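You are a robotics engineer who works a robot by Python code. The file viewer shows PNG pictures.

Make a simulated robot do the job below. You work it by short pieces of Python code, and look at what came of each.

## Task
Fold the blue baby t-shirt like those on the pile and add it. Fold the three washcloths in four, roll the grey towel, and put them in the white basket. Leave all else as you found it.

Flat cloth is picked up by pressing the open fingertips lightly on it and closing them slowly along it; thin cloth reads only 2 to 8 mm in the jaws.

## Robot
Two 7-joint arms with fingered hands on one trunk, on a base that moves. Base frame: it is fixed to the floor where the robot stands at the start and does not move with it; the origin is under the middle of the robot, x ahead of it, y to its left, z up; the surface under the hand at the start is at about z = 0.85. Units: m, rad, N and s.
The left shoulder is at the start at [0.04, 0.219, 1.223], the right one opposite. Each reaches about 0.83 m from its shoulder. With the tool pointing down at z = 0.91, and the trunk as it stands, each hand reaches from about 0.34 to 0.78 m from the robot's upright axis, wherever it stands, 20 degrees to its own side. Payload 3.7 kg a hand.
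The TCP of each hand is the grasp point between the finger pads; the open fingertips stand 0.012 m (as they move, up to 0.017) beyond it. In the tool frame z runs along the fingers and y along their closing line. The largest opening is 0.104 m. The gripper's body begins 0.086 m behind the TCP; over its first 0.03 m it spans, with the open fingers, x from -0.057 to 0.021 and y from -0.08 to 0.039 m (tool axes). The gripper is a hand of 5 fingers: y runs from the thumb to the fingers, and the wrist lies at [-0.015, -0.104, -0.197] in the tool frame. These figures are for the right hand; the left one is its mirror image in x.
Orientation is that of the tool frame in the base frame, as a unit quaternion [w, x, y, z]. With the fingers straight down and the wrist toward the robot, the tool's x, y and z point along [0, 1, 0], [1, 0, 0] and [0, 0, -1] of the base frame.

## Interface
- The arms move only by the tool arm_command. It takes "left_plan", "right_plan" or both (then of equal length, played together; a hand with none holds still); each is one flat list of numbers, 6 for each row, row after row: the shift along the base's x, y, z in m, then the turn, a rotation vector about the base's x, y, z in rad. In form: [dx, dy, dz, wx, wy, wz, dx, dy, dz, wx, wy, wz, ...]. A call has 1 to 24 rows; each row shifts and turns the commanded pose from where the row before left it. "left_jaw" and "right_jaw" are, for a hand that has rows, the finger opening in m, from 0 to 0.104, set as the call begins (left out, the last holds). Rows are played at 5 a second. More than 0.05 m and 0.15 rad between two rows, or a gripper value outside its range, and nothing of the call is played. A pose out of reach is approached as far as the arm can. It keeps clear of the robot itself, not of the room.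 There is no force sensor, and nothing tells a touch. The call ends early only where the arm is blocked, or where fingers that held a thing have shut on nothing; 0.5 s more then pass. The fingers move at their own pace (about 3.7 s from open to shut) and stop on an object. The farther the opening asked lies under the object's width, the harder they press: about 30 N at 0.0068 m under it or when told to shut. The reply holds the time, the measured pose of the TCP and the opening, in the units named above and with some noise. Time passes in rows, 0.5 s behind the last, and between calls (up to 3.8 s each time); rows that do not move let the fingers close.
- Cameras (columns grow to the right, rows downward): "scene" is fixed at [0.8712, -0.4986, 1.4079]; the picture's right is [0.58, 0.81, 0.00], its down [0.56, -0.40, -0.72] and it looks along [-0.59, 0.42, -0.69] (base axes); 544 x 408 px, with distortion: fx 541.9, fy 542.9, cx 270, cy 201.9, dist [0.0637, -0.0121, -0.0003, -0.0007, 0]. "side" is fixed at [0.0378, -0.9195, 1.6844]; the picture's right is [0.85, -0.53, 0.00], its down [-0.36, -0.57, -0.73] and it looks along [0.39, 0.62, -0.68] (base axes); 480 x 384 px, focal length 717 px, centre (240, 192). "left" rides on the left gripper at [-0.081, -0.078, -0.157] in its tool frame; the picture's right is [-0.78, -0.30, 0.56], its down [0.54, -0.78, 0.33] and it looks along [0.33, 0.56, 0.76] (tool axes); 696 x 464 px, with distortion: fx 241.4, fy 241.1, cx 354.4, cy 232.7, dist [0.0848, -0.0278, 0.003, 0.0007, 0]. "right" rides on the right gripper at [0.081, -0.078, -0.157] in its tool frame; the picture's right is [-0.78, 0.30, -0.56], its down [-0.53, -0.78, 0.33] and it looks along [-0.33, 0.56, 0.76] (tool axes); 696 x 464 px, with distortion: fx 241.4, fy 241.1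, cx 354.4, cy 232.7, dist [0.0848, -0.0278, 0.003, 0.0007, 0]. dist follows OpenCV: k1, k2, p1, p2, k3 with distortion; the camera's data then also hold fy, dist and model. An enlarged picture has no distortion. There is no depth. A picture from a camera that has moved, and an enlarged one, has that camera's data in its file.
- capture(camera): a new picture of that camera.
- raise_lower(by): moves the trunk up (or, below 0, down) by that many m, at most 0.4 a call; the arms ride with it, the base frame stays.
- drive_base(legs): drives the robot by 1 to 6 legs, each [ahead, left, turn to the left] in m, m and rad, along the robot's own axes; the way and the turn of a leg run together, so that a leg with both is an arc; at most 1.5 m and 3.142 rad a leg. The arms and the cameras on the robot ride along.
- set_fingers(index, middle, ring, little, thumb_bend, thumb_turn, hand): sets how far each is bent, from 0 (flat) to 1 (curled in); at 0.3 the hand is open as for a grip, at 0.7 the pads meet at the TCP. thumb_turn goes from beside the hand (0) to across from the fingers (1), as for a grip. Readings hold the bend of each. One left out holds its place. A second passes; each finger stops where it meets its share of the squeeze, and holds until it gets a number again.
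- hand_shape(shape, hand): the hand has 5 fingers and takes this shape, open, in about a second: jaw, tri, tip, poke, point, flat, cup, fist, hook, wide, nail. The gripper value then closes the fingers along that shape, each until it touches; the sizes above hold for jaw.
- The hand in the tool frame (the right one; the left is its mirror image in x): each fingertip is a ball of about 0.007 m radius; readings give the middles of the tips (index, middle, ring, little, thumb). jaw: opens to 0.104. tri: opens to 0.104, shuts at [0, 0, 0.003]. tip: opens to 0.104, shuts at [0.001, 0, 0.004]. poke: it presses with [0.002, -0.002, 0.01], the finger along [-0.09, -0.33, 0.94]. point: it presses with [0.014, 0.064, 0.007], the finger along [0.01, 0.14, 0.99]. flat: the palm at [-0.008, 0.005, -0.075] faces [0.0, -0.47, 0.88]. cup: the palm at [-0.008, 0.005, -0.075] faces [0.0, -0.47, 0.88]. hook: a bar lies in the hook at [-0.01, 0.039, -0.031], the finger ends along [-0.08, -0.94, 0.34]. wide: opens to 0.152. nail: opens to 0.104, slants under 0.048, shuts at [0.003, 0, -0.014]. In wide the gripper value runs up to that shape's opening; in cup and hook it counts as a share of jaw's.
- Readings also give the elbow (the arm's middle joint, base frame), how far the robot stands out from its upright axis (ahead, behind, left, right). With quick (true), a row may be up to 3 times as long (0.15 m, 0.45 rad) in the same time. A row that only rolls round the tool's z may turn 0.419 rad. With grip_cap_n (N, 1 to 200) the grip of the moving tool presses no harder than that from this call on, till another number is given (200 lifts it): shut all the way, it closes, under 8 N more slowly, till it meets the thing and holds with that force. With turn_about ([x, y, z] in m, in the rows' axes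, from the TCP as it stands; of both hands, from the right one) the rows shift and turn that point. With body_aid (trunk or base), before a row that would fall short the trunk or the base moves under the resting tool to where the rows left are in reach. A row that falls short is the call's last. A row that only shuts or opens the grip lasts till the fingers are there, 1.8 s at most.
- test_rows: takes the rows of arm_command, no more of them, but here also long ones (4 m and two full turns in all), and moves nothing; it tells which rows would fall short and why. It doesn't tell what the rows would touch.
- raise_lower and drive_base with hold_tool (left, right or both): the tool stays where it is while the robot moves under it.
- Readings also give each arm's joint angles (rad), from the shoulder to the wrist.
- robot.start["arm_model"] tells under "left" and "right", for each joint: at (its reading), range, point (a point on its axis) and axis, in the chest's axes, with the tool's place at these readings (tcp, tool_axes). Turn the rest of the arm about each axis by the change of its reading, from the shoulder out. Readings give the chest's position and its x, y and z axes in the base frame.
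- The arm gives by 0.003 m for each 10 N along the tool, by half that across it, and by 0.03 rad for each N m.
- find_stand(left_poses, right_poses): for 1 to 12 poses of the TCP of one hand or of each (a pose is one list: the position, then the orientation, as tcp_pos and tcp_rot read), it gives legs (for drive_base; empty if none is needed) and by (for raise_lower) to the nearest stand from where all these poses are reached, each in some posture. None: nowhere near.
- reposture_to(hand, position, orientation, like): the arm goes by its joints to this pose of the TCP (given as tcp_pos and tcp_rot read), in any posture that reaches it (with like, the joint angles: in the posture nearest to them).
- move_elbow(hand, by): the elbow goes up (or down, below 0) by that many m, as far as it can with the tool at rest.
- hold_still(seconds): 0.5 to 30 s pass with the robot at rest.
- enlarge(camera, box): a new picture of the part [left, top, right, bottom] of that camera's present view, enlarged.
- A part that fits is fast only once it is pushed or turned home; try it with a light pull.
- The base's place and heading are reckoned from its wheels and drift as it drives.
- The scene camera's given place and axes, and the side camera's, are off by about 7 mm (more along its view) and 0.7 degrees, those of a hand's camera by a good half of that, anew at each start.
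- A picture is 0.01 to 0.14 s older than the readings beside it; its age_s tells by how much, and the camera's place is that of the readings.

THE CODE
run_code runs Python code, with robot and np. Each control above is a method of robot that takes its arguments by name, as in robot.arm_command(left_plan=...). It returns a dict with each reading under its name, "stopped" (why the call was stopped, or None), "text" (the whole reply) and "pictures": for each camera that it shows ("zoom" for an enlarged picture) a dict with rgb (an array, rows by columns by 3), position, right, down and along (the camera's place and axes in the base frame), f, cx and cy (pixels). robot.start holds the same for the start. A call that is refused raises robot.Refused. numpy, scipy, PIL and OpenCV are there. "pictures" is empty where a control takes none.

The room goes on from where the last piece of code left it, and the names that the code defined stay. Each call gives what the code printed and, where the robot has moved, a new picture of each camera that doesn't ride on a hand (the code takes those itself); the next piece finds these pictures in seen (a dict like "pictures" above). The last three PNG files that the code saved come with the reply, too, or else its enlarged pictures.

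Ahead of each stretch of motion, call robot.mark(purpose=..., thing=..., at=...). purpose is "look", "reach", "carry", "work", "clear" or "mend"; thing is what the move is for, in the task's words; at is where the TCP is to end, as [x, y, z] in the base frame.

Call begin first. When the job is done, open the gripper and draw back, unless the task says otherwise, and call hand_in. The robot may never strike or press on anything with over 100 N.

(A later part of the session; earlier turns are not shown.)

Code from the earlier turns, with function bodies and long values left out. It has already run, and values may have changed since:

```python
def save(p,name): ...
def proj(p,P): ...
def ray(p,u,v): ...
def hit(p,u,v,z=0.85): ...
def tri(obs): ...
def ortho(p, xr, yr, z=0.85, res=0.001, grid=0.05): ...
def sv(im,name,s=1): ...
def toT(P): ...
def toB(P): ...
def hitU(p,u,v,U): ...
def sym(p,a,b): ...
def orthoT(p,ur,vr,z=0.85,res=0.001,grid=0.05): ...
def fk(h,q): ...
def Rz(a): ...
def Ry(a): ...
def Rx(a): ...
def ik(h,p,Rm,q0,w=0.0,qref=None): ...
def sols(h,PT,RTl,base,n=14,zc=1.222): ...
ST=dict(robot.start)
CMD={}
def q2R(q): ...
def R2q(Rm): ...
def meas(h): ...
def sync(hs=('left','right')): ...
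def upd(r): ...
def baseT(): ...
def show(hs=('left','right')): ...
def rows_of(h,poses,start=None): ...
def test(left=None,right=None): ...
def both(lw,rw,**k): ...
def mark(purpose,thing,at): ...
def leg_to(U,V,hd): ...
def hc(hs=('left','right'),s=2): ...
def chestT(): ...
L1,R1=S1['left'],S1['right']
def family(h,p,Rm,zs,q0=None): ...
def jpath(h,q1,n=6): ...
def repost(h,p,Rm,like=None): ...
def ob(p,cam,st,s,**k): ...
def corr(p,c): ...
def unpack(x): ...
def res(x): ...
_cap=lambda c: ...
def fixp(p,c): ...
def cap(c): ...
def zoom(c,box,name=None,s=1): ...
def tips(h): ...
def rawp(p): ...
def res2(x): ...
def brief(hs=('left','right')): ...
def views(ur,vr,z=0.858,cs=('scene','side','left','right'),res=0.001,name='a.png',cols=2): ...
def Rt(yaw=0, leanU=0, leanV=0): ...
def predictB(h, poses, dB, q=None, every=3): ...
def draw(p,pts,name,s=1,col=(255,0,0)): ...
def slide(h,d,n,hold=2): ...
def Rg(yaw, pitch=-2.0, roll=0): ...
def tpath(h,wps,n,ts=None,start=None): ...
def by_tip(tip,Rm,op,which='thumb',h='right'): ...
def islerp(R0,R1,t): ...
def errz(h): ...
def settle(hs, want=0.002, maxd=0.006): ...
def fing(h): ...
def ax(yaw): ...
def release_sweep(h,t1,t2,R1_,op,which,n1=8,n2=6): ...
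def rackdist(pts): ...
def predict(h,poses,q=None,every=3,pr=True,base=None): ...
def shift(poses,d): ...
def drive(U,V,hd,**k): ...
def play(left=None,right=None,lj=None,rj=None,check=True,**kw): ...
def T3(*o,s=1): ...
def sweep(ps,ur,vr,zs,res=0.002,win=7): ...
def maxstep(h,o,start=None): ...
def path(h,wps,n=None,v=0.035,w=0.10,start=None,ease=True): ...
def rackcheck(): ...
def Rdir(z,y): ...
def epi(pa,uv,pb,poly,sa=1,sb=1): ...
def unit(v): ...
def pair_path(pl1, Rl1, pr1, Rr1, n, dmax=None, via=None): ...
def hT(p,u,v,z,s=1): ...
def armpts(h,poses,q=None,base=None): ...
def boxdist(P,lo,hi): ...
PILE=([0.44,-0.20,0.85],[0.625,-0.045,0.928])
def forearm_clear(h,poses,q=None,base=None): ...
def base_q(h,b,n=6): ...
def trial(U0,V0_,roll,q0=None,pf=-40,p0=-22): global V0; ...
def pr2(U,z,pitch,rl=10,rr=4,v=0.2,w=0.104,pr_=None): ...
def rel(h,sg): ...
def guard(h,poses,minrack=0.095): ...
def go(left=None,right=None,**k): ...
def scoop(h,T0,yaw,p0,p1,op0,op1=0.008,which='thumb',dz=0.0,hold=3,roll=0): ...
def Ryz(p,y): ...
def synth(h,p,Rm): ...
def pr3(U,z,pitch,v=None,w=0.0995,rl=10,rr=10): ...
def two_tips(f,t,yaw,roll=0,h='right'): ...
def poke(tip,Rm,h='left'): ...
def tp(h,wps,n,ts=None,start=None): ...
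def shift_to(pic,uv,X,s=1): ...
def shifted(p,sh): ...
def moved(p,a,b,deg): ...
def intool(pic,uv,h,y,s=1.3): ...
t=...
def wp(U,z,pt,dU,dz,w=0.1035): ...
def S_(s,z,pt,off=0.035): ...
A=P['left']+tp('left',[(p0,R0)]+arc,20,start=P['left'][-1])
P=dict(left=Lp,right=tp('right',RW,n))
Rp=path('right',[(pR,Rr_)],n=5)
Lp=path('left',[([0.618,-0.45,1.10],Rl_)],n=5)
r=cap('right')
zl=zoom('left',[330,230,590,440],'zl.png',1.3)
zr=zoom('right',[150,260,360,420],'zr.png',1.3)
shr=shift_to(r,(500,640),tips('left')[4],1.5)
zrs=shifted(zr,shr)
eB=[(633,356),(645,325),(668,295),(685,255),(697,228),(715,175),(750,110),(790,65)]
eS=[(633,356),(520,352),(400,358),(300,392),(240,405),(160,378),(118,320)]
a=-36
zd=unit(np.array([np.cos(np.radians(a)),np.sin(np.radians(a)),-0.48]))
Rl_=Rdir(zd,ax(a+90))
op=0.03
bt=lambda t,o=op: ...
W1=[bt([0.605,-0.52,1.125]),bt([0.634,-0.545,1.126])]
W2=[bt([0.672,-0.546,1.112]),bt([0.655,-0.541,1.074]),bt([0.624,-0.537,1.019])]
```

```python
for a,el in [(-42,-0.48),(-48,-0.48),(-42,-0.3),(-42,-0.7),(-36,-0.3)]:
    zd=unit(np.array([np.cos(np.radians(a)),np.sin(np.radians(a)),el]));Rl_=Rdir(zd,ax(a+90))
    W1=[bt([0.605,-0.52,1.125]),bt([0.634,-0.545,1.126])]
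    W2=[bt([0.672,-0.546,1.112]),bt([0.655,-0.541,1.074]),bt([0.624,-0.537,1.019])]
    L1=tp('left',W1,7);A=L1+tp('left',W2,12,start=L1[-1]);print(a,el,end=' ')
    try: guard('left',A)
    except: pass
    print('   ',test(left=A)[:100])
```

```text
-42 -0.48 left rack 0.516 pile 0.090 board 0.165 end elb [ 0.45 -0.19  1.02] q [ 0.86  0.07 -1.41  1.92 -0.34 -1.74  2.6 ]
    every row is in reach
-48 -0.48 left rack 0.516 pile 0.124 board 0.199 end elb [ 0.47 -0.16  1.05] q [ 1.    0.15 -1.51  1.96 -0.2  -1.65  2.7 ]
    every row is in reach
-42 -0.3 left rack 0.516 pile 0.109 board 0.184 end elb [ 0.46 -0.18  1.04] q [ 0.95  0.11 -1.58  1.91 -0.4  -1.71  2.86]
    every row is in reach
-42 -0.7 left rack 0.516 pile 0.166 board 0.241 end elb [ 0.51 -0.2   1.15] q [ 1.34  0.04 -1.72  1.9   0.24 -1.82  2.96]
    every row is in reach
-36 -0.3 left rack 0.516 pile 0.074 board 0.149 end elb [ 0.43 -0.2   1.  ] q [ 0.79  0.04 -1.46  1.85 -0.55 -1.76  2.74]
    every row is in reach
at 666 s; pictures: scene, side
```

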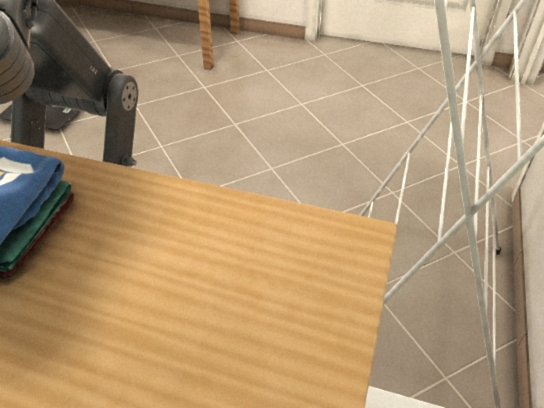

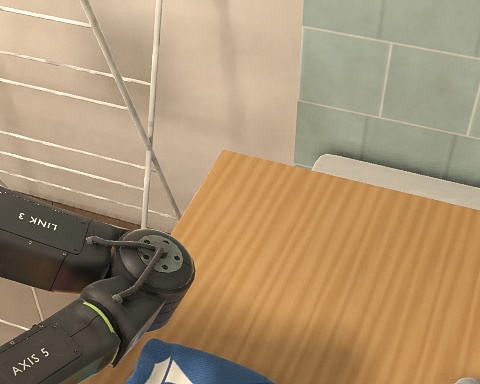

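```python
op=0.034
Rl_=Rdir([0.63,-0.67,-0.39],[0.64,0.74,-0.18])
W1=[bt([0.605,-0.52,1.125],op),bt([0.634,-0.545,1.126],op)]
W2=[bt([0.672,-0.546,1.112],op),bt([0.655,-0.541,1.074],op),bt([0.624,-0.537,1.019],op)]
L1=tp('left',W1,7);A=L1+tp('left',W2,12,start=L1[-1]);guard('left',A);t=test(left=A);print(t)
if t.startswith('every'):
    go(left=L1,lj=op);brief(['left']);print(tips('left').round(3))
    r=cap('right');zl=zoom('left',[310,220,530,420],'zl.png',1.3);zr=zoom('right',[230,270,400,430],'zr.png',1.3)
```

```text
left rack 0.516 pile 0.108 board 0.183 end elb [ 0.46 -0.17  1.04] q [ 0.93  0.13 -1.43  1.95 -0.17 -1.69  2.82]
every row is in reach
left rack 0.516 pile 0.152 board 0.227 end elb [ 0.49 -0.2   1.09] q [ 1.11  0.03 -1.25  1.98  0.03 -1.85  2.69]
left cmd [0.6482, -0.5251, 1.1225] err [ 0.  -0.9 -0.1] rot [0.2 0.2 0.2] open 0.0318 tipz [1.1221, 1.1071, 1.0939, 1.0832, 1.1256] [0.57, 0.57, 0.57, 0.57, 0.58, 1.0]
[[ 0.669 -0.512  1.122]
 [ 0.662 -0.509  1.107]
 [ 0.652 -0.504  1.094]
 [ 0.639 -0.493  1.083]
 [ 0.634 -0.546  1.126]]
at 668 s; pictures: scene, side, zl.png, zr.png
```

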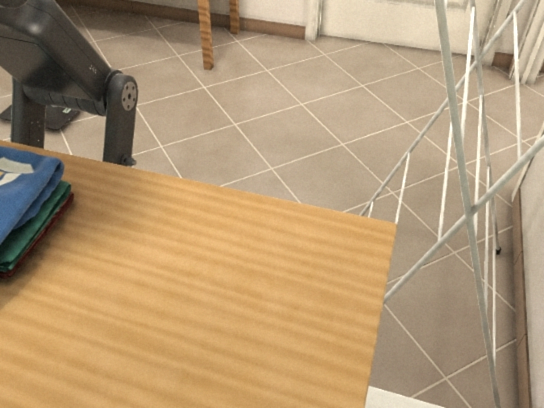

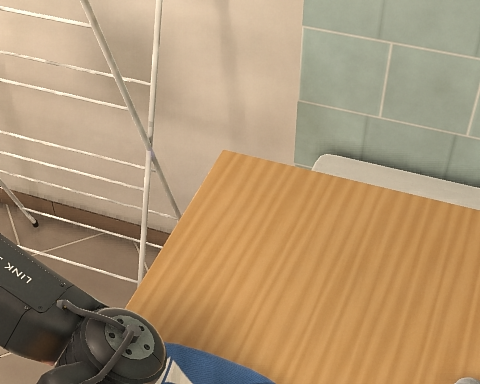

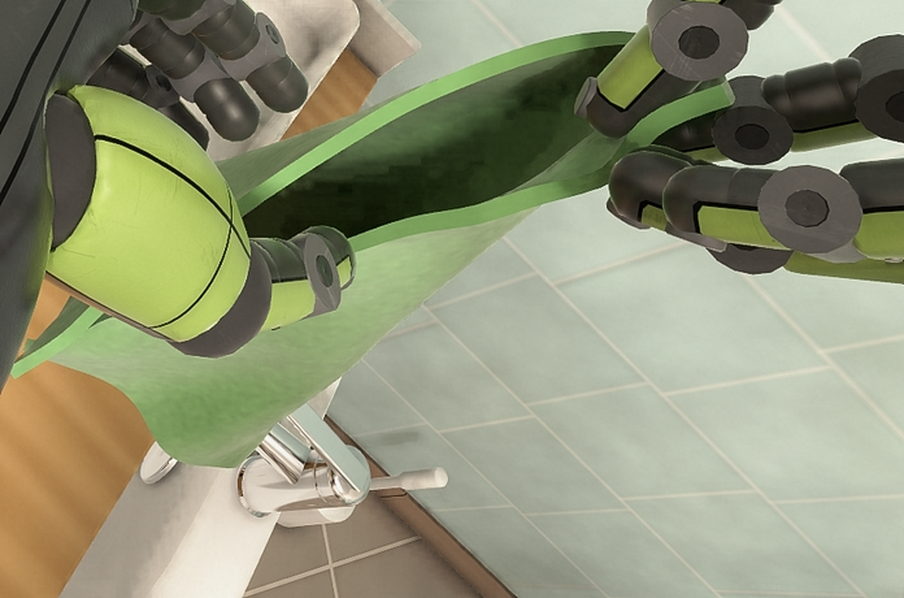

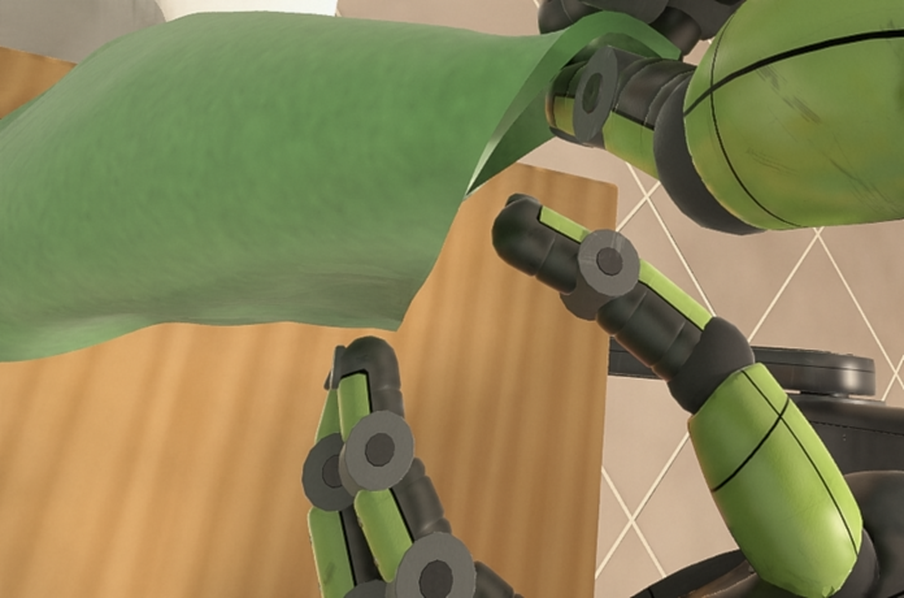

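```python
tl=tips('left');shr=0.5*shift_to(zr,(523,233),tl[4],1.3)+0.5*shift_to(zr,(370,362),tl[0],1.3);print(toT(shr),(proj(zl,toB(tl[4]))*1.3).round())
zrs=shifted(zr,shr)
eB=[(400,330),(412,300),(435,265),(450,230),(468,192),(485,145),(520,85),(560,35)]
E=[epi(zl,uv,zrs,eB,1.3,1.3) for uv in [(15,372),(100,312),(250,200),(330,150),(420,98),(500,62)]]
eC=[(440,225),(468,197),(500,170),(550,138)]
EC=[epi(zl,uv,zrs,eC,1.3,1.3) for uv in [(360,242),(420,224),(500,208),(570,186)]]
r_=Rl_
for t in ([0.672,-0.546,1.112],[0.66,-0.545,1.118]): print((proj(zrs,toB(t))*1.3).round(),(proj(zl,toB(t))*1.3).round())
```

```text
[ 0.006  0.003 -0.004] [322. 251.]
[ 0.6   -0.521  1.01 ] 0.0004
[ 0.618 -0.524  1.045] 0.0
[ 0.648 -0.529  1.101] 0.0
[ 0.66  -0.533  1.127] 0.0
[ 0.672 -0.538  1.152] 0.0
[ 0.681 -0.544  1.171] 0.0
[ 0.647 -0.555  1.123] 0.0
[ 0.65  -0.559  1.141] 0.0
[ 0.653 -0.564  1.161] 0.0016
[ 0.66  -0.565  1.173] 0.0062
[369. 209.] [347. 173.]
[421. 219.] [342. 190.]
at 668 s; pictures: none, as the robot has not moved
```

```python
W2=[bt([0.655,-0.5435,1.118],op),bt([0.670,-0.5425,1.105],op),bt([0.656,-0.539,1.074],op),bt([0.630,-0.534,1.026],op)]
go(left=tp('left',W2,11,ts=[1,1.8,3,4.6]));brief(['left'])
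r=cap('right');zl=zoom('left',[290,220,470,380],'zl.png',1.3);zr=zoom('right',[230,280,380,420],'zr.png',1.3)
```

```text
left rack 0.516 pile 0.110 board 0.185 end elb [ 0.46 -0.17  1.04] q [ 0.94  0.13 -1.41  1.95 -0.15 -1.69  2.8 ]
left cmd [0.6442, -0.5141, 1.0225] err [-0.5 -0.5 -0.4] rot [-0.2  0.1  0.2] open 0.0318 tipz [1.0217, 1.0067, 0.9935, 0.9826, 1.0255] [0.57, 0.57, 0.57, 0.57, 0.58, 1.0]
at 673 s; pictures: scene, side, zl.png, zr.png
```

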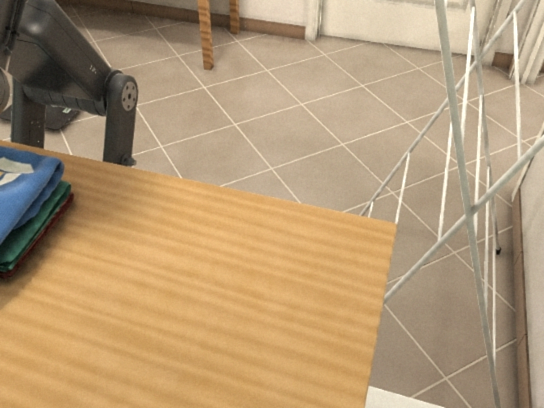

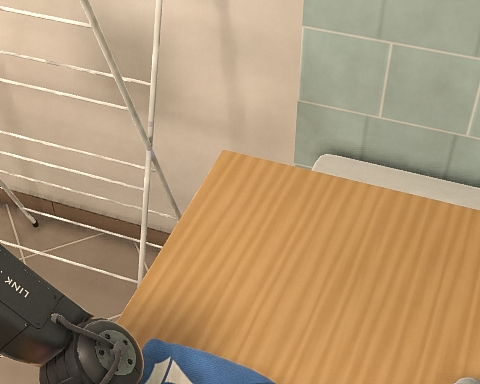

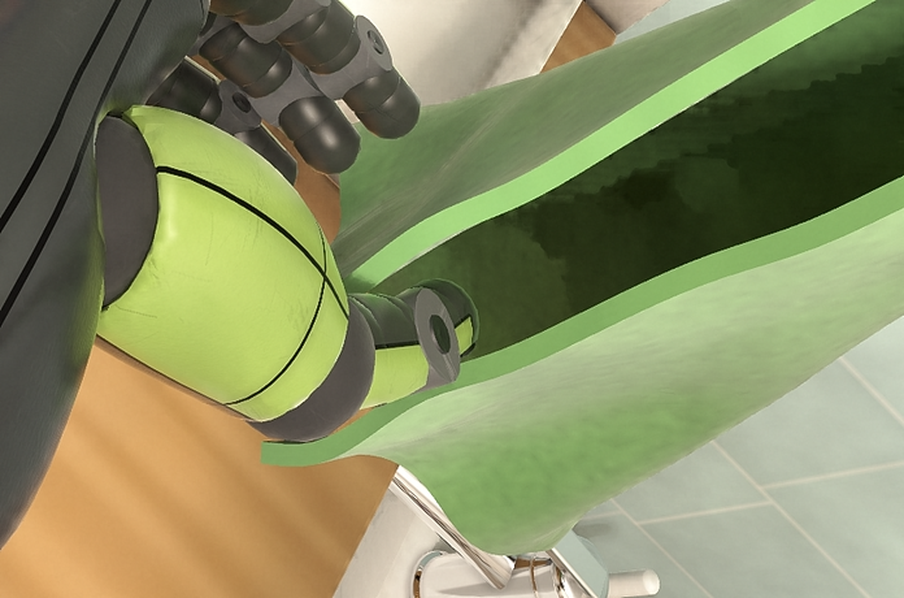

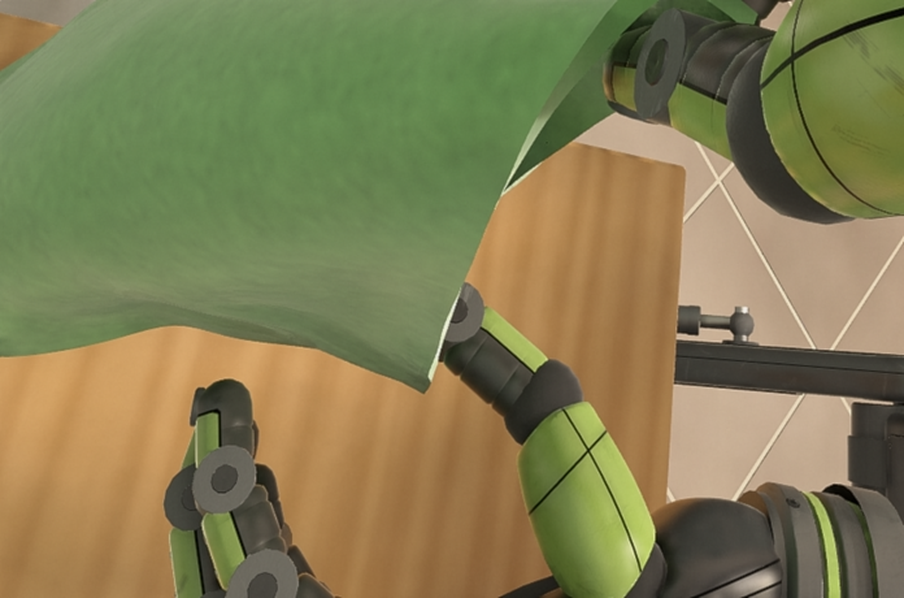

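```python
tl=tips('left');shr=shift_to(zr,(228,402),tl[0],1.3);print(toT(shr),tl[4])
zrs=shifted(zr,shr)
eB=[(427,392),(437,360),(452,315),(470,270),(487,225),(503,190),(525,140)]
E=[epi(zl,uv,zrs,eB,1.3,1.3) for uv in [(355,285),(420,235),(520,195),(620,135)]]
for z in (1.0,1.005,1.01,1.015): X=hT(zrs,427,392,z,1.3);print(X,(proj(zl,toB(X))*1.3).round())
for uv,z in (((320,347),1.0),((180,325),0.99)):print(hT(zrs,*uv,z,1.3))
```

```text
[ 0.007  0.003 -0.003] [ 0.63  -0.535  1.025]
[ 0.613 -0.515  1.036] 0.0
[ 0.62  -0.515  1.049] 0.0
[ 0.628 -0.521  1.066] 0.0
[ 0.638 -0.524  1.083] 0.0001
[ 0.594 -0.505  1.   ] [179. 373.]
[ 0.597 -0.506  1.005] [199. 357.]
[ 0.599 -0.506  1.01 ] [219. 340.]
[ 0.602 -0.506  1.015] [240. 323.]
[ 0.632 -0.515  1.   ]
[ 0.672 -0.517  0.99 ]
at 673 s; pictures: none, as the robot has not moved
```

```python
T1=np.array([0.622,-0.526,1.020]);T00=np.array([0.630,-0.534,1.026])
rows=[bt(T00+(T1-T00)*min(1,(i+1)/2),max(0.034-0.0056*(i+1),0.005)) for i in range(6)];rows+=[rows[-1]]*2
play(left=rows,lj=0.0);brief(['left'])
zl=zoom('left',[290,220,470,380],'zl.png',1.3);zr=zoom('right',[230,280,380,420],'zr.png',1.3)
```

```text
left cmd [0.6267, -0.5167, 1.0193] err [-0.2 -0.7 -0.7] rot [ 0.  -0.   0.2] open 0.0 tipz [1.0228, 1.0068, 0.9942, 0.9839, 1.0193] [0.69, 0.71, 0.72, 0.72, 0.7, 1.0]
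at 676 s; pictures: scene, side, zl.png, zr.png
```

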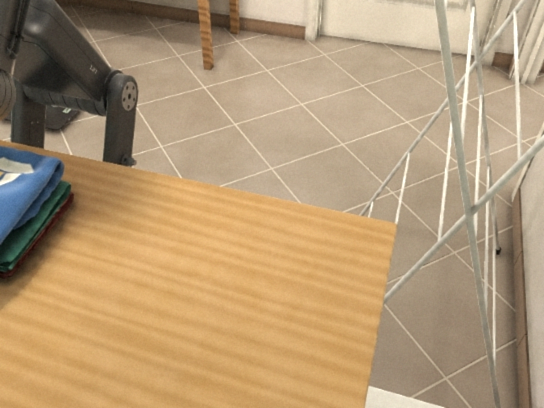

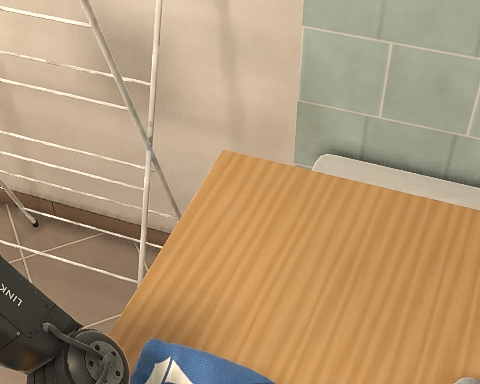

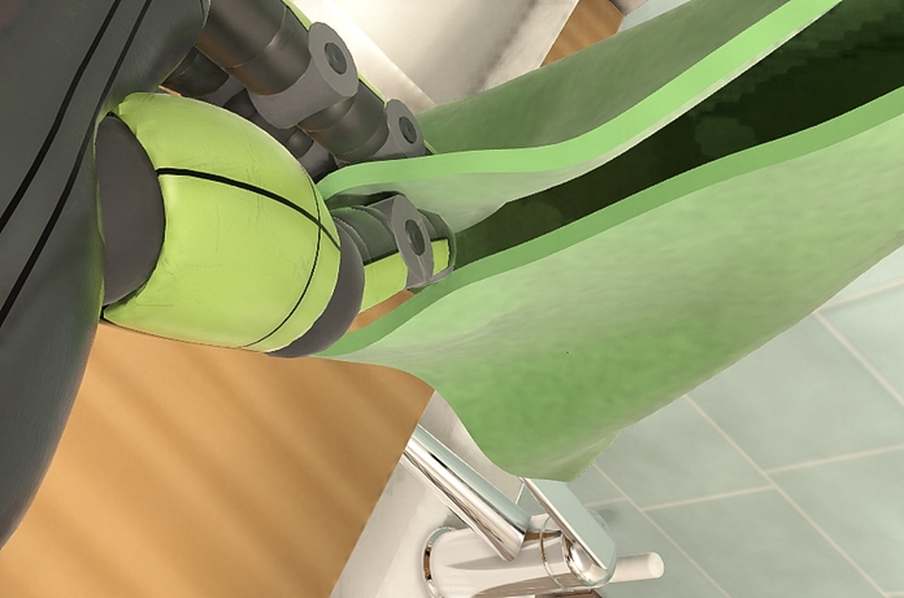

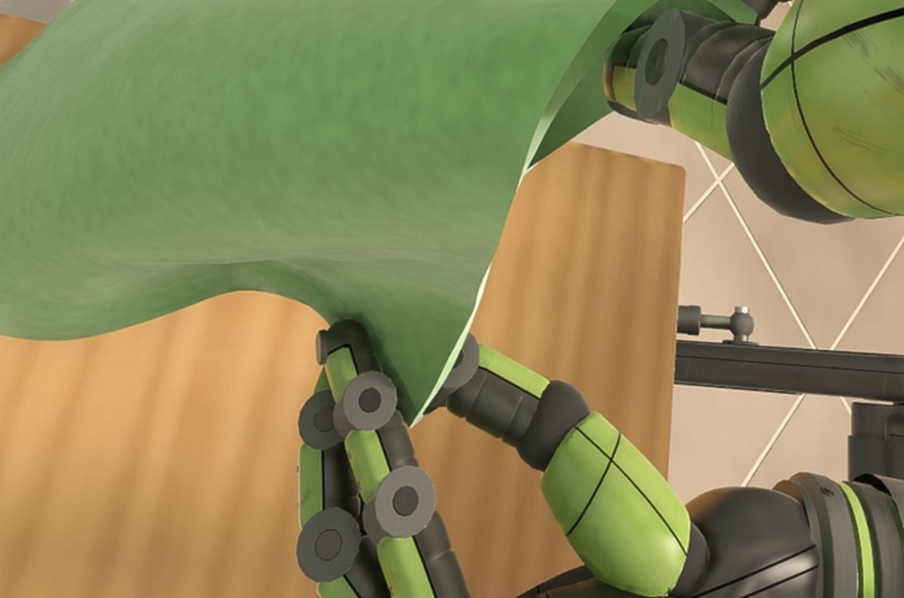

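```python
V0=-0.5255;Wd=0.1035
for U_,pt in [(0.562,-6),(0.568,-6),(0.575,-5)]:
    (pl,Rl),(pr,Rr)=pr3(U_,1.122,pt,w=Wd)
    n=17
    while True:
        P=pair_path(pl,Rl,pr,Rr,n,dmax=0.012)
        if max(maxstep('left',P['left']),maxstep('right',P['right']))<0.99:break
        n+=1
    t=test(**P);print(U_,n,t[:250])
    if t.startswith('every row'): break
print([round(float(np.linalg.norm(a[0]-b[0])),3) for a,b in zip(P['left'],P['right'])])
guard('left',P['left']);guard('right',P['right'])
```

```text
0.562 18 every row is in reach
[0.195, 0.195, 0.193, 0.192, 0.191, 0.19, 0.189, 0.189, 0.19, 0.191, 0.193, 0.195, 0.197, 0.2, 0.202, 0.204, 0.206, 0.207]
left rack 0.516 pile 0.074 board 0.149 end elb [ 0.51 -0.12  1.17] q [ 1.38  0.29 -1.09  2.23  0.84 -1.98  1.59]
right rack 0.881 pile 0.541 board 0.452 end elb [ 0.28 -0.92  1.34] q [ 2.72  1.16 -2.51  2.42  1.27 -0.95  1.36]
at 676 s; pictures: scene, side
```

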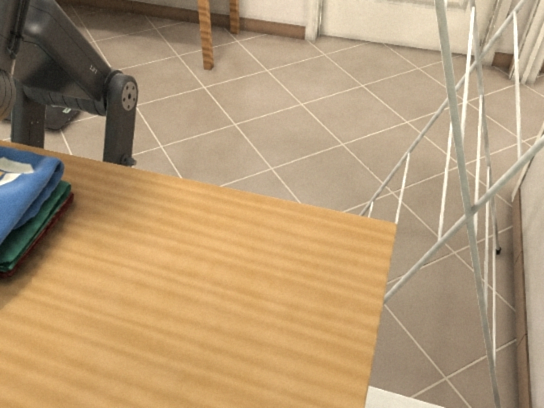

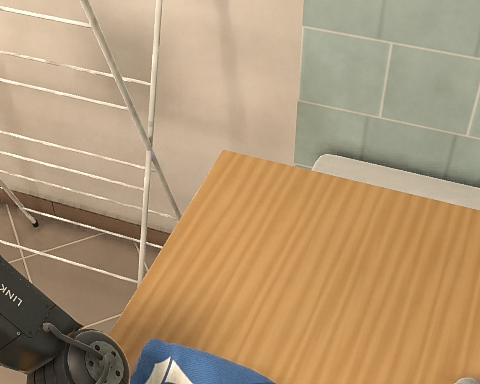

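```python
def via_rot(Lp,R0,Rv,R1):
    o=[];n=len(Lp)
    for i,(p,_) in enumerate(Lp):
        t=(i+1)/n;s=0.5*t+0.5*(0.5-0.5*np.cos(np.pi*t))
        o.append((p,islerp(islerp(R0,Rv,s),islerp(Rv,R1,s),s)))
    return o
for Rv in [Rg(0,0,-45),Rg(-20,0,-40),Rg(10,10,-40),Rg(0,15,-35)]:
    L2=via_rot(P['left'],CMD['left'][1],Rv,Rl);print(round(maxstep('left',L2),2),end=' ')
    try: guard('left',L2)
    except: pass
```

```text
0.7 left rack 0.506 pile 0.076 board 0.150 end elb [ 0.51 -0.1   1.21] q [ 1.51  0.35 -1.22  2.23  0.93 -1.86  1.69]
0.84 left rack 0.496 pile 0.077 board 0.151 end elb [ 0.5  -0.09  1.24] q [ 1.6   0.38 -1.3   2.23  0.98 -1.79  1.75]
0.67 left rack 0.514 pile 0.076 board 0.150 end elb [ 0.51 -0.11  1.19] q [ 1.43  0.32 -1.14  2.23  0.87 -1.93  1.63]
0.75 left rack 0.513 pile 0.076 board 0.151 end elb [ 0.51 -0.11  1.19] q [ 1.45  0.33 -1.16  2.23  0.89 -1.92  1.65]
at 676 s; pictures: none, as the robot has not moved
```

```python
print(toT(ST['left_elbow']),ST['left_joint angles'],PILE)
L2=via_rot(P['left'],CMD['left'][1],Rg(-20,0,-40),Rl)
A_,q_=armpts('left',L2);print(A_[:,3].round(3))
```

```text
[ 0.425 -0.185  1.   ] [0.773, 0.093, -1.311, 1.99, -0.297, -1.702, 2.662] ([0.44, -0.2, 0.85], [0.625, -0.045, 0.928])
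[[ 0.431 -0.168  1.004]
 [ 0.435 -0.149  1.012]
 [ 0.44  -0.129  1.022]
 [ 0.444 -0.108  1.035]
 [ 0.448 -0.089  1.051]
 [ 0.452 -0.072  1.07 ]
 [ 0.456 -0.058  1.089]
 [ 0.46  -0.048  1.107]
 [ 0.464 -0.043  1.125]
 [ 0.469 -0.041  1.142]
 [ 0.474 -0.042  1.157]
 [ 0.479 -0.046  1.172]
 [ 0.484 -0.051  1.186]
 [ 0.489 -0.059  1.199]
 [ 0.494 -0.068  1.212]
 [ 0.498 -0.077  1.222]
 [ 0.501 -0.086  1.231]
 [ 0.504 -0.094  1.238]]
at 676 s; pictures: none, as the robot has not moved
```

```python
mark('work','green washcloth',pr)
go(left=L2,right=P['right']); brief()
l=cap('left'); r=cap('right')
sv(l['rgb'],'l.png',1.5); sv(r['rgb'],'r.png',1.5)
a=zoom('left',[560,60,696,200]);b=zoom('right',[0,70,136,210])
sv(np.vstack([a['rgb'],b['rgb']]),'a.png',1.0)
```

```text
left rack 0.496 pile 0.077 board 0.151 end elb [ 0.5  -0.09  1.24] q [ 1.6   0.38 -1.3   2.23  0.98 -1.79  1.75]
right rack 0.881 pile 0.541 board 0.452 end elb [ 0.28 -0.92  1.34] q [ 2.72  1.16 -2.51  2.42  1.27 -0.95  1.36]
left cmd [0.562, -0.422, 1.122] err [-0.  -0.3  0.5] rot [0.1 0.1 0.2] open 0.0 tipz [1.119, 1.118, 1.118, 1.1278, 1.1197] [0.67, 0.71, 0.72, 0.72, 0.7, 1.0]
right cmd [0.566, -0.629, 1.122] err [-0.4 -1.3 -0.3] rot [ 0.1  0.  -0.2] open 0.0 tipz [1.1191, 1.1135, 1.1171, 1.1263, 1.1162] [0.7, 0.7, 0.72, 0.72, 0.7, 1.0]
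at 683 s; pictures: scene, side, l.png, r.png, a.png
```

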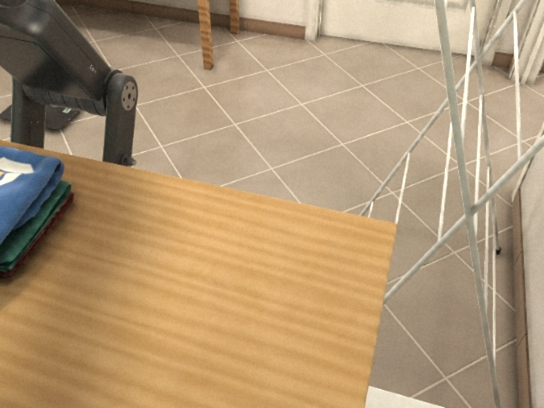

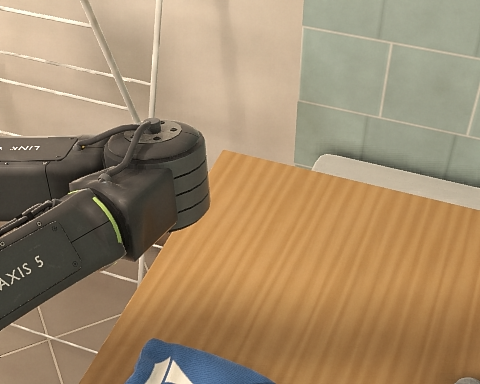

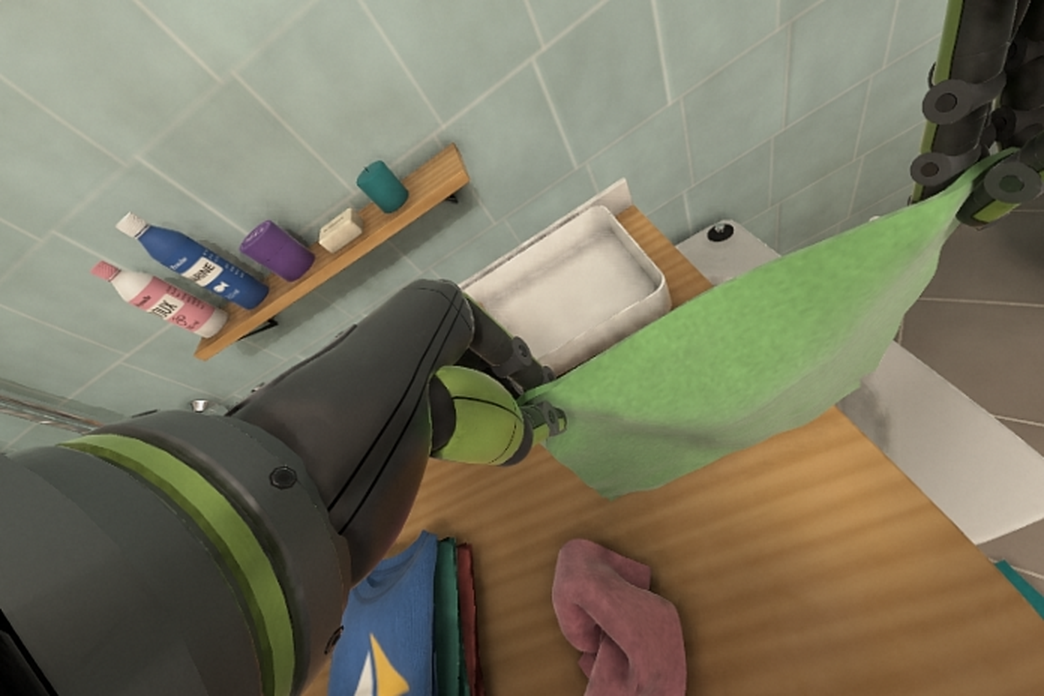

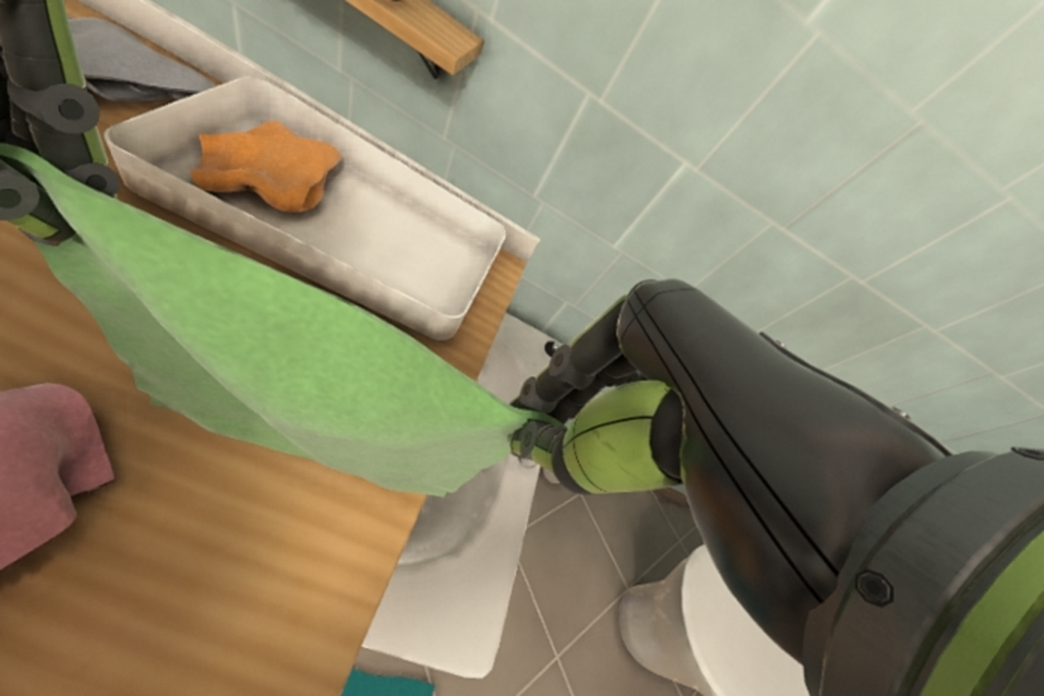

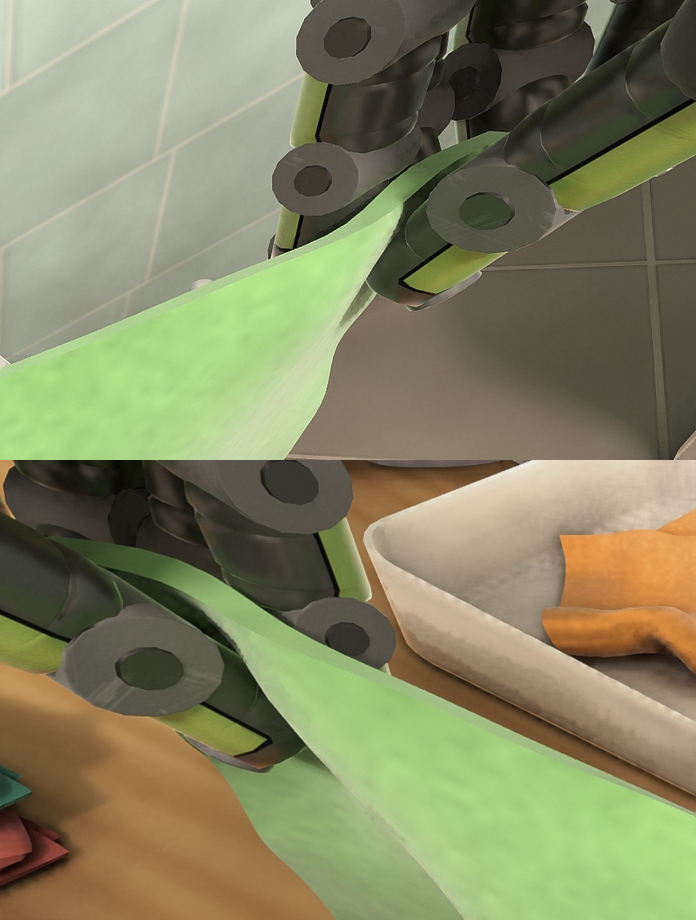

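```python
sv(np.hstack([orthoT(l,(0.45,0.75),(-0.72,-0.33),z=0.89),orthoT(r,(0.45,0.75),(-0.72,-0.33),z=0.89)]),'a.png',1.4)
```

```text
at 683 s; pictures: a.png
```

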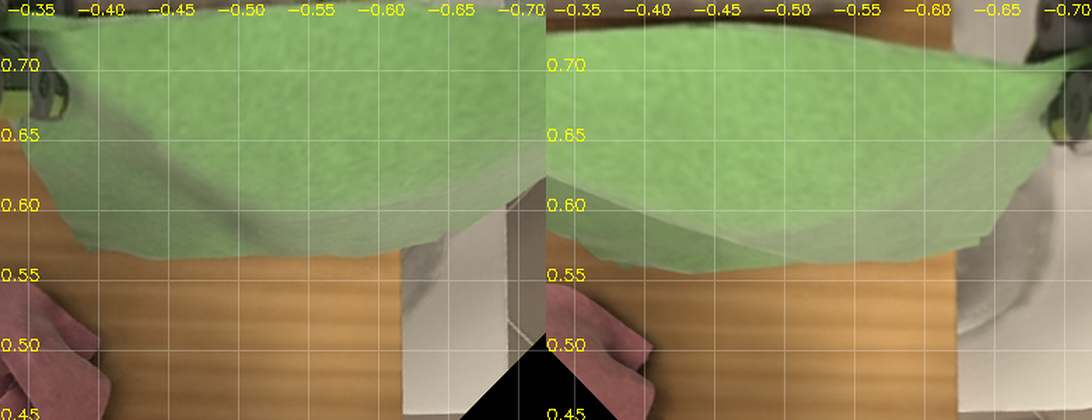

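```python
Un=0.575;V0=-0.529
wp2=lambda U,z,pt,dz=0.004: wp(U,z,pt,0,dz,w=0.1065)
W=[wp2(0.568,1.10,-9),wp2(0.592,1.08,-13),wp2(Un+0.066,1.045,-18),wp2(Un+0.118,0.997,-22),wp2(Un+0.124,0.959,-26),wp2(Un+0.095,0.942,-30,0.003),wp2(Un+0.055,0.914,-34,0.002)]
P=dict(left=tp('left',[w[0] for w in W],20),right=tp('right',[w[1] for w in W],20))
go(**P); brief()
l=cap('left'); r=cap('right')
sv(np.vstack([l['rgb'],r['rgb']]),'c.png',1.3)
sv(np.hstack([orthoT(l,(0.5,0.8),(-0.70,-0.34),z=0.859),orthoT(r,(0.5,0.8),(-0.70,-0.34),z=0.861)]),'a.png',1.4)
```

```text
left rack 0.507 pile 0.132 board 0.162 end elb [ 0.47 -0.09  1.09] q [ 1.15  0.38 -1.9   2.01 -0.25 -1.54  1.96]
right rack 0.929 pile 0.493 board 0.174 end elb [ 0.35 -0.91  1.18] q [ 1.35  1.12 -2.16  2.18 -0.54 -1.02  2.19]
left cmd [0.63, -0.4225, 0.914] err [-0.4 -0.2  0.4] rot [ 0.1 -0.1  0.1] open 0.0 tipz [0.9143, 0.9116, 0.9106, 0.9197, 0.9099] [0.67, 0.71, 0.72, 0.72, 0.7, 1.0]
right cmd [0.634, -0.6355, 0.916] err [-0.8 -1.4 -0.1] rot [ 0.4  0.3 -0.2] open 0.0 tipz [0.9149, 0.9114, 0.9119, 0.9206, 0.9064] [0.7, 0.7, 0.72, 0.72, 0.7, 1.0]
at 688 s; pictures: scene, side, c.png, a.png
```

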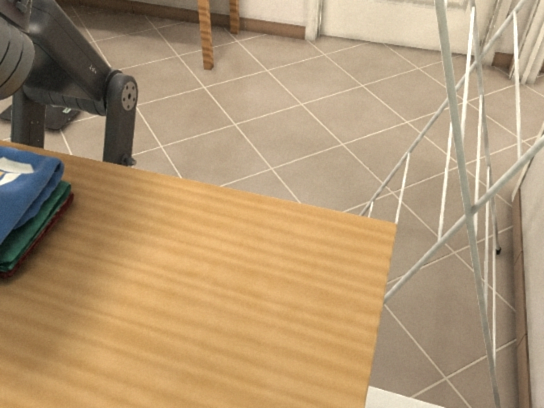

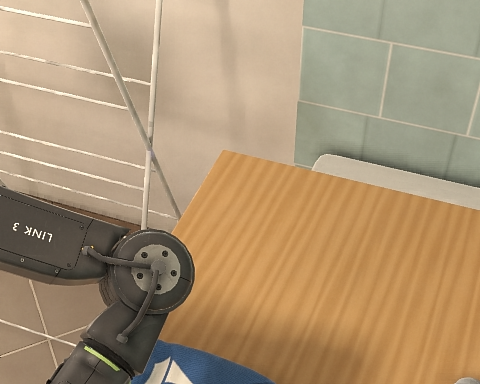

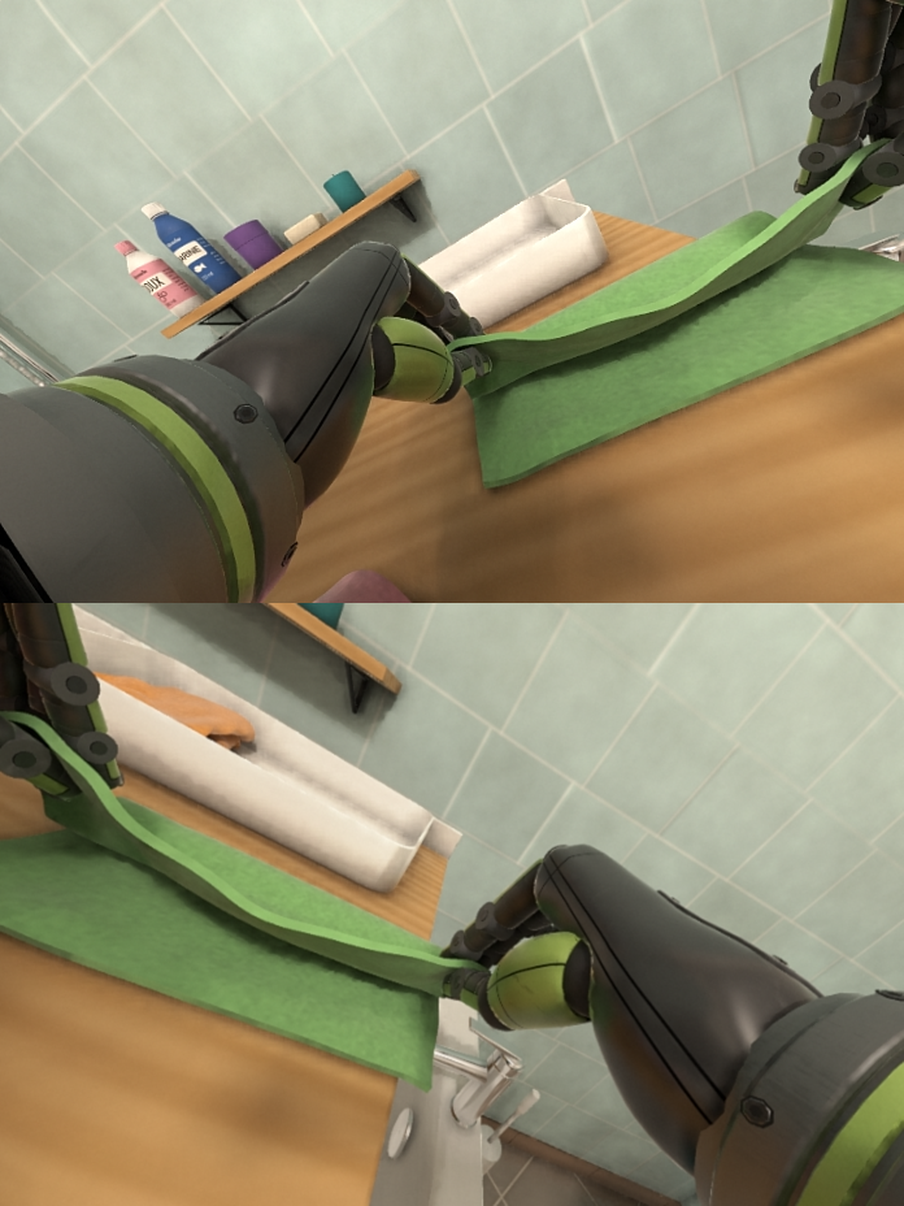

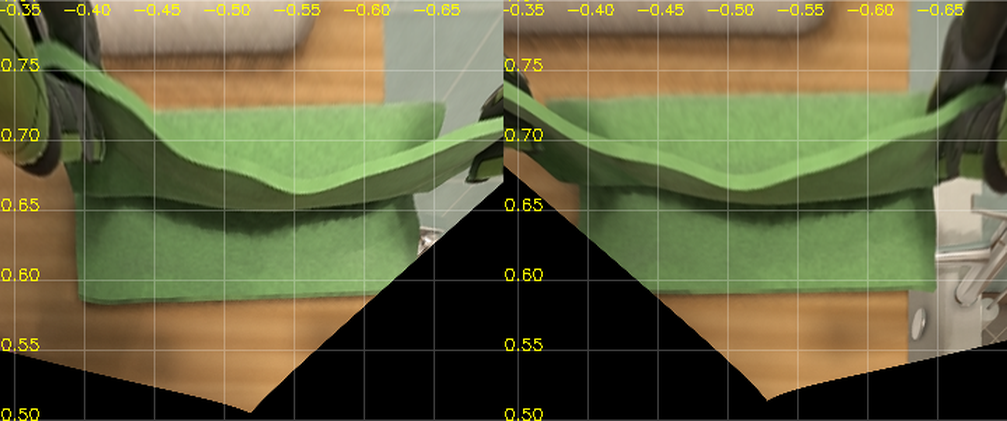

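```python
WL=[([0.623,-0.419,0.896],Rg(1,-35,-10)),([0.618,-0.417,0.882],Rg(2,-36,-10))]
WR=[([0.627,-0.636,0.897],Rg(1,-35,10)),([0.622,-0.6365,0.883],Rg(2,-36,10))]
go(left=tp('left',WL,4),right=tp('right',WR,4))
mark('clear','green washcloth',[0.59,-0.645,0.9])
go(left=rel('left',1),right=rel('right',-1),lj=0.03,rj=0.03); brief()
l=cap('left'); r=cap('right')
sv(np.vstack([l['rgb'],r['rgb']]),'c.png',1.3)
sv(np.hstack([orthoT(l,(0.5,0.8),(-0.70,-0.34),z=0.863),orthoT(r,(0.5,0.8),(-0.70,-0.34),z=0.865)]),'a.png',1.4)
```

```text
left rack 0.517 pile 0.102 board 0.123 end elb [ 0.46 -0.1   1.07] q [ 1.06  0.36 -1.95  1.95 -0.37 -1.59  2.02]
right rack 0.929 pile 0.493 board 0.141 end elb [ 0.35 -0.91  1.16] q [ 1.2   1.11 -2.12  2.1  -0.73 -1.03  2.28]
left rack 0.517 pile 0.104 board 0.124 end elb [ 0.46 -0.09  1.07] q [ 1.06  0.38 -1.96  2.08 -0.39 -1.69  1.98]
right rack 0.929 pile 0.495 board 0.142 end elb [ 0.32 -0.92  1.17] q [ 1.19  1.21 -2.13  2.22 -0.77 -1.03  2.23]
left cmd [0.588, -0.409, 0.9] err [0.3 0.3 0.9] rot [-0.2 -0.2  0. ] open 0.0306 tipz [0.9108, 0.9097, 0.9101, 0.9196, 0.8853] [0.58, 0.58, 0.59, 0.58, 0.58, 1.0]
right cmd [0.592, -0.6445, 0.901] err [-1.  -0.7 -0.3] rot [ 0.2  0.3 -0.3] open 0.0291 tipz [0.9117, 0.9092, 0.9093, 0.9187, 0.8849] [0.59, 0.58, 0.58, 0.59, 0.59, 1.0]
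at 691 s; pictures: scene, side, c.png, a.png
```

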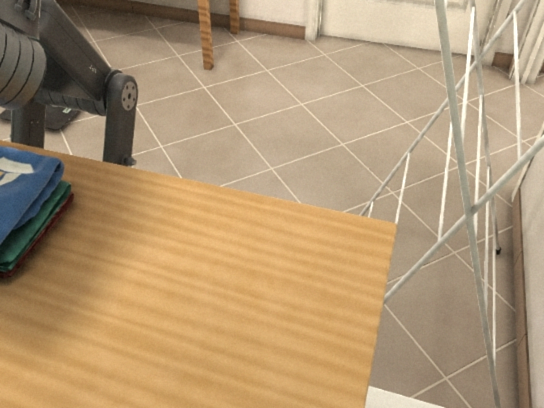

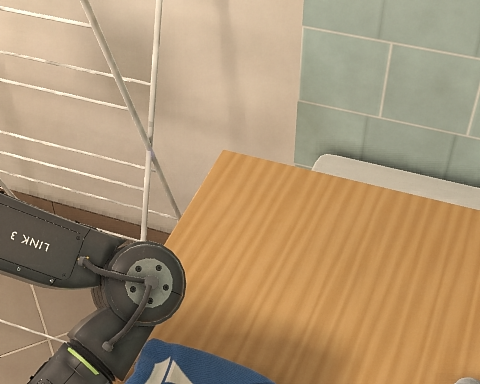

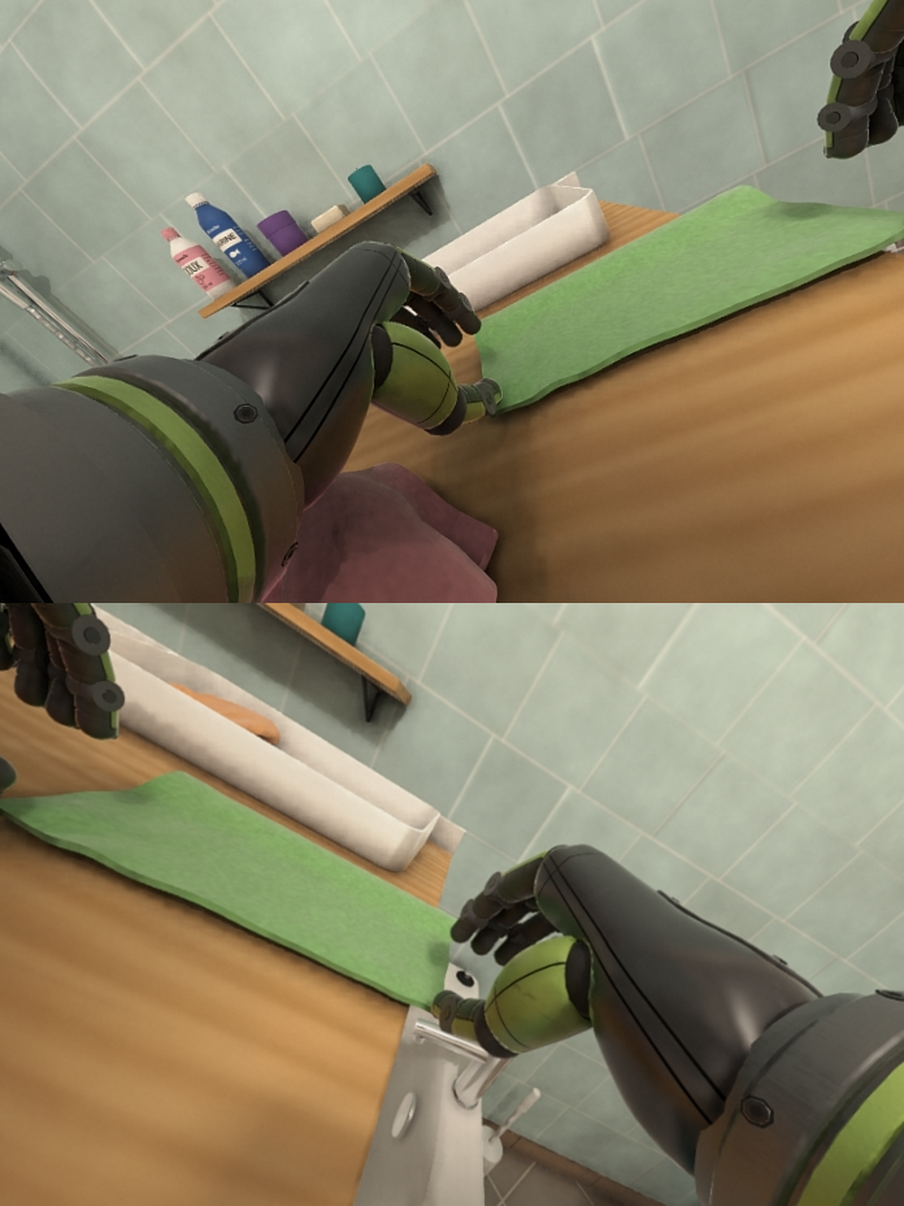

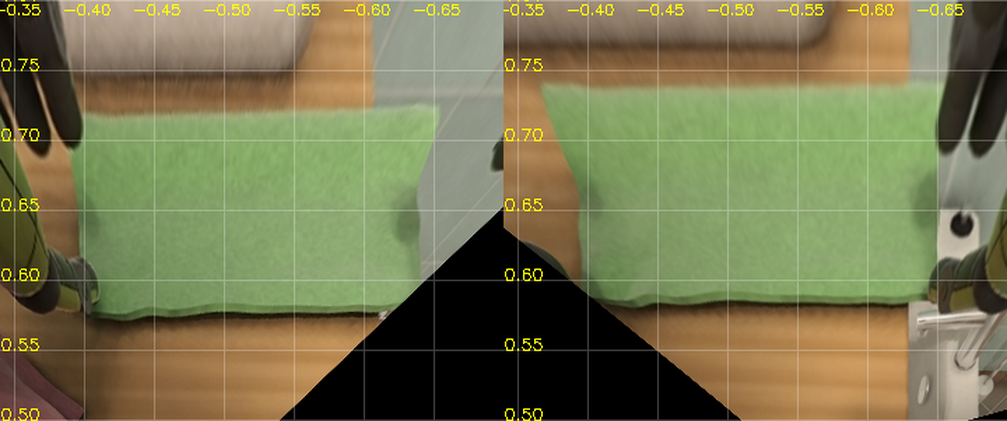

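```python
YW=-88.5;e_=ax(YW);nrm=np.array([-e_[1],e_[0],0])
Cn=np.array([0.584,-0.644,0])
T0=Cn+0.042*nrm-0.032*e_+[0,0,0.8675]
p0,R0=by_tip(T0,Rg(YW,20),0.045,'thumb','left')
LW=[([0.595,-0.44,0.94],Rg(-15,-22,-8)),([0.615,-0.55,0.935],Rg(-56,2,-3)),(p0+[0,0,0.03],R0)]
RW=[([0.59,-0.70,0.95],Rg(12,-26,8)),([0.59,-0.775,0.98],Rg(30,-16,5)),([0.59,-0.81,0.985],Rg(42,-8,0))]
Lp=tp('left',LW,14,ts=[0.9,2,3]);n=len(Lp)
P=dict(left=Lp,right=tp('right',RW,n));print(n)
mark('reach','green washcloth',p0)
go(**P,lj=0.045); brief()
l=cap('left'); r=cap('right')
sv(np.vstack([l['rgb'],r['rgb']]),'c.png',1.3)
sv(np.hstack([orthoT(l,(0.5,0.8),(-0.70,-0.34),z=0.862),orthoT(r,(0.5,0.8),(-0.70,-0.34),z=0.862)]),'a.png',1.4);print(tips('left').round(3))
```

```text
22
left rack 0.509 pile 0.118 board 0.151 end elb [ 0.48 -0.33  1.15] q [ 1.31 -0.37 -1.57  0.74  1.46 -1.14 -0.45]
right rack 0.929 pile 0.513 board 0.170 end elb [ 0.22 -0.95  1.22] q [ 1.51  1.59 -1.7   1.8   2.07 -0.75 -0.8 ]
Traceback (most recent call last):
  File "code286", line 10, in <module>
    go(**P,lj=0.045); brief()
    ~~^^^^^^^^^^^^^^
  File "code123", line 10, in go
    return play(left=left,right=right,**k)
  File "code63", line 11, in play
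    if not t.startswith('every row'): raise RuntimeError(t)
                                      ^^^^^^^^^^^^^^^^^^^^^
RuntimeError: left hand would fall short: row 21, 22 (row 21: joint 2 at its end (1 is at the shoulder); short by 0.007 m and 0.035 rad; no clear posture reaches the last pose from here; it does with the base 0.1 m ahead and 0.0 to the left; it does with the tool turned by [-0.244, 0.035, -0.07] rad about the base axes; with body_aid the robot looks for a place from which the rows are in reach)
at 691 s; pictures: scene, side
```

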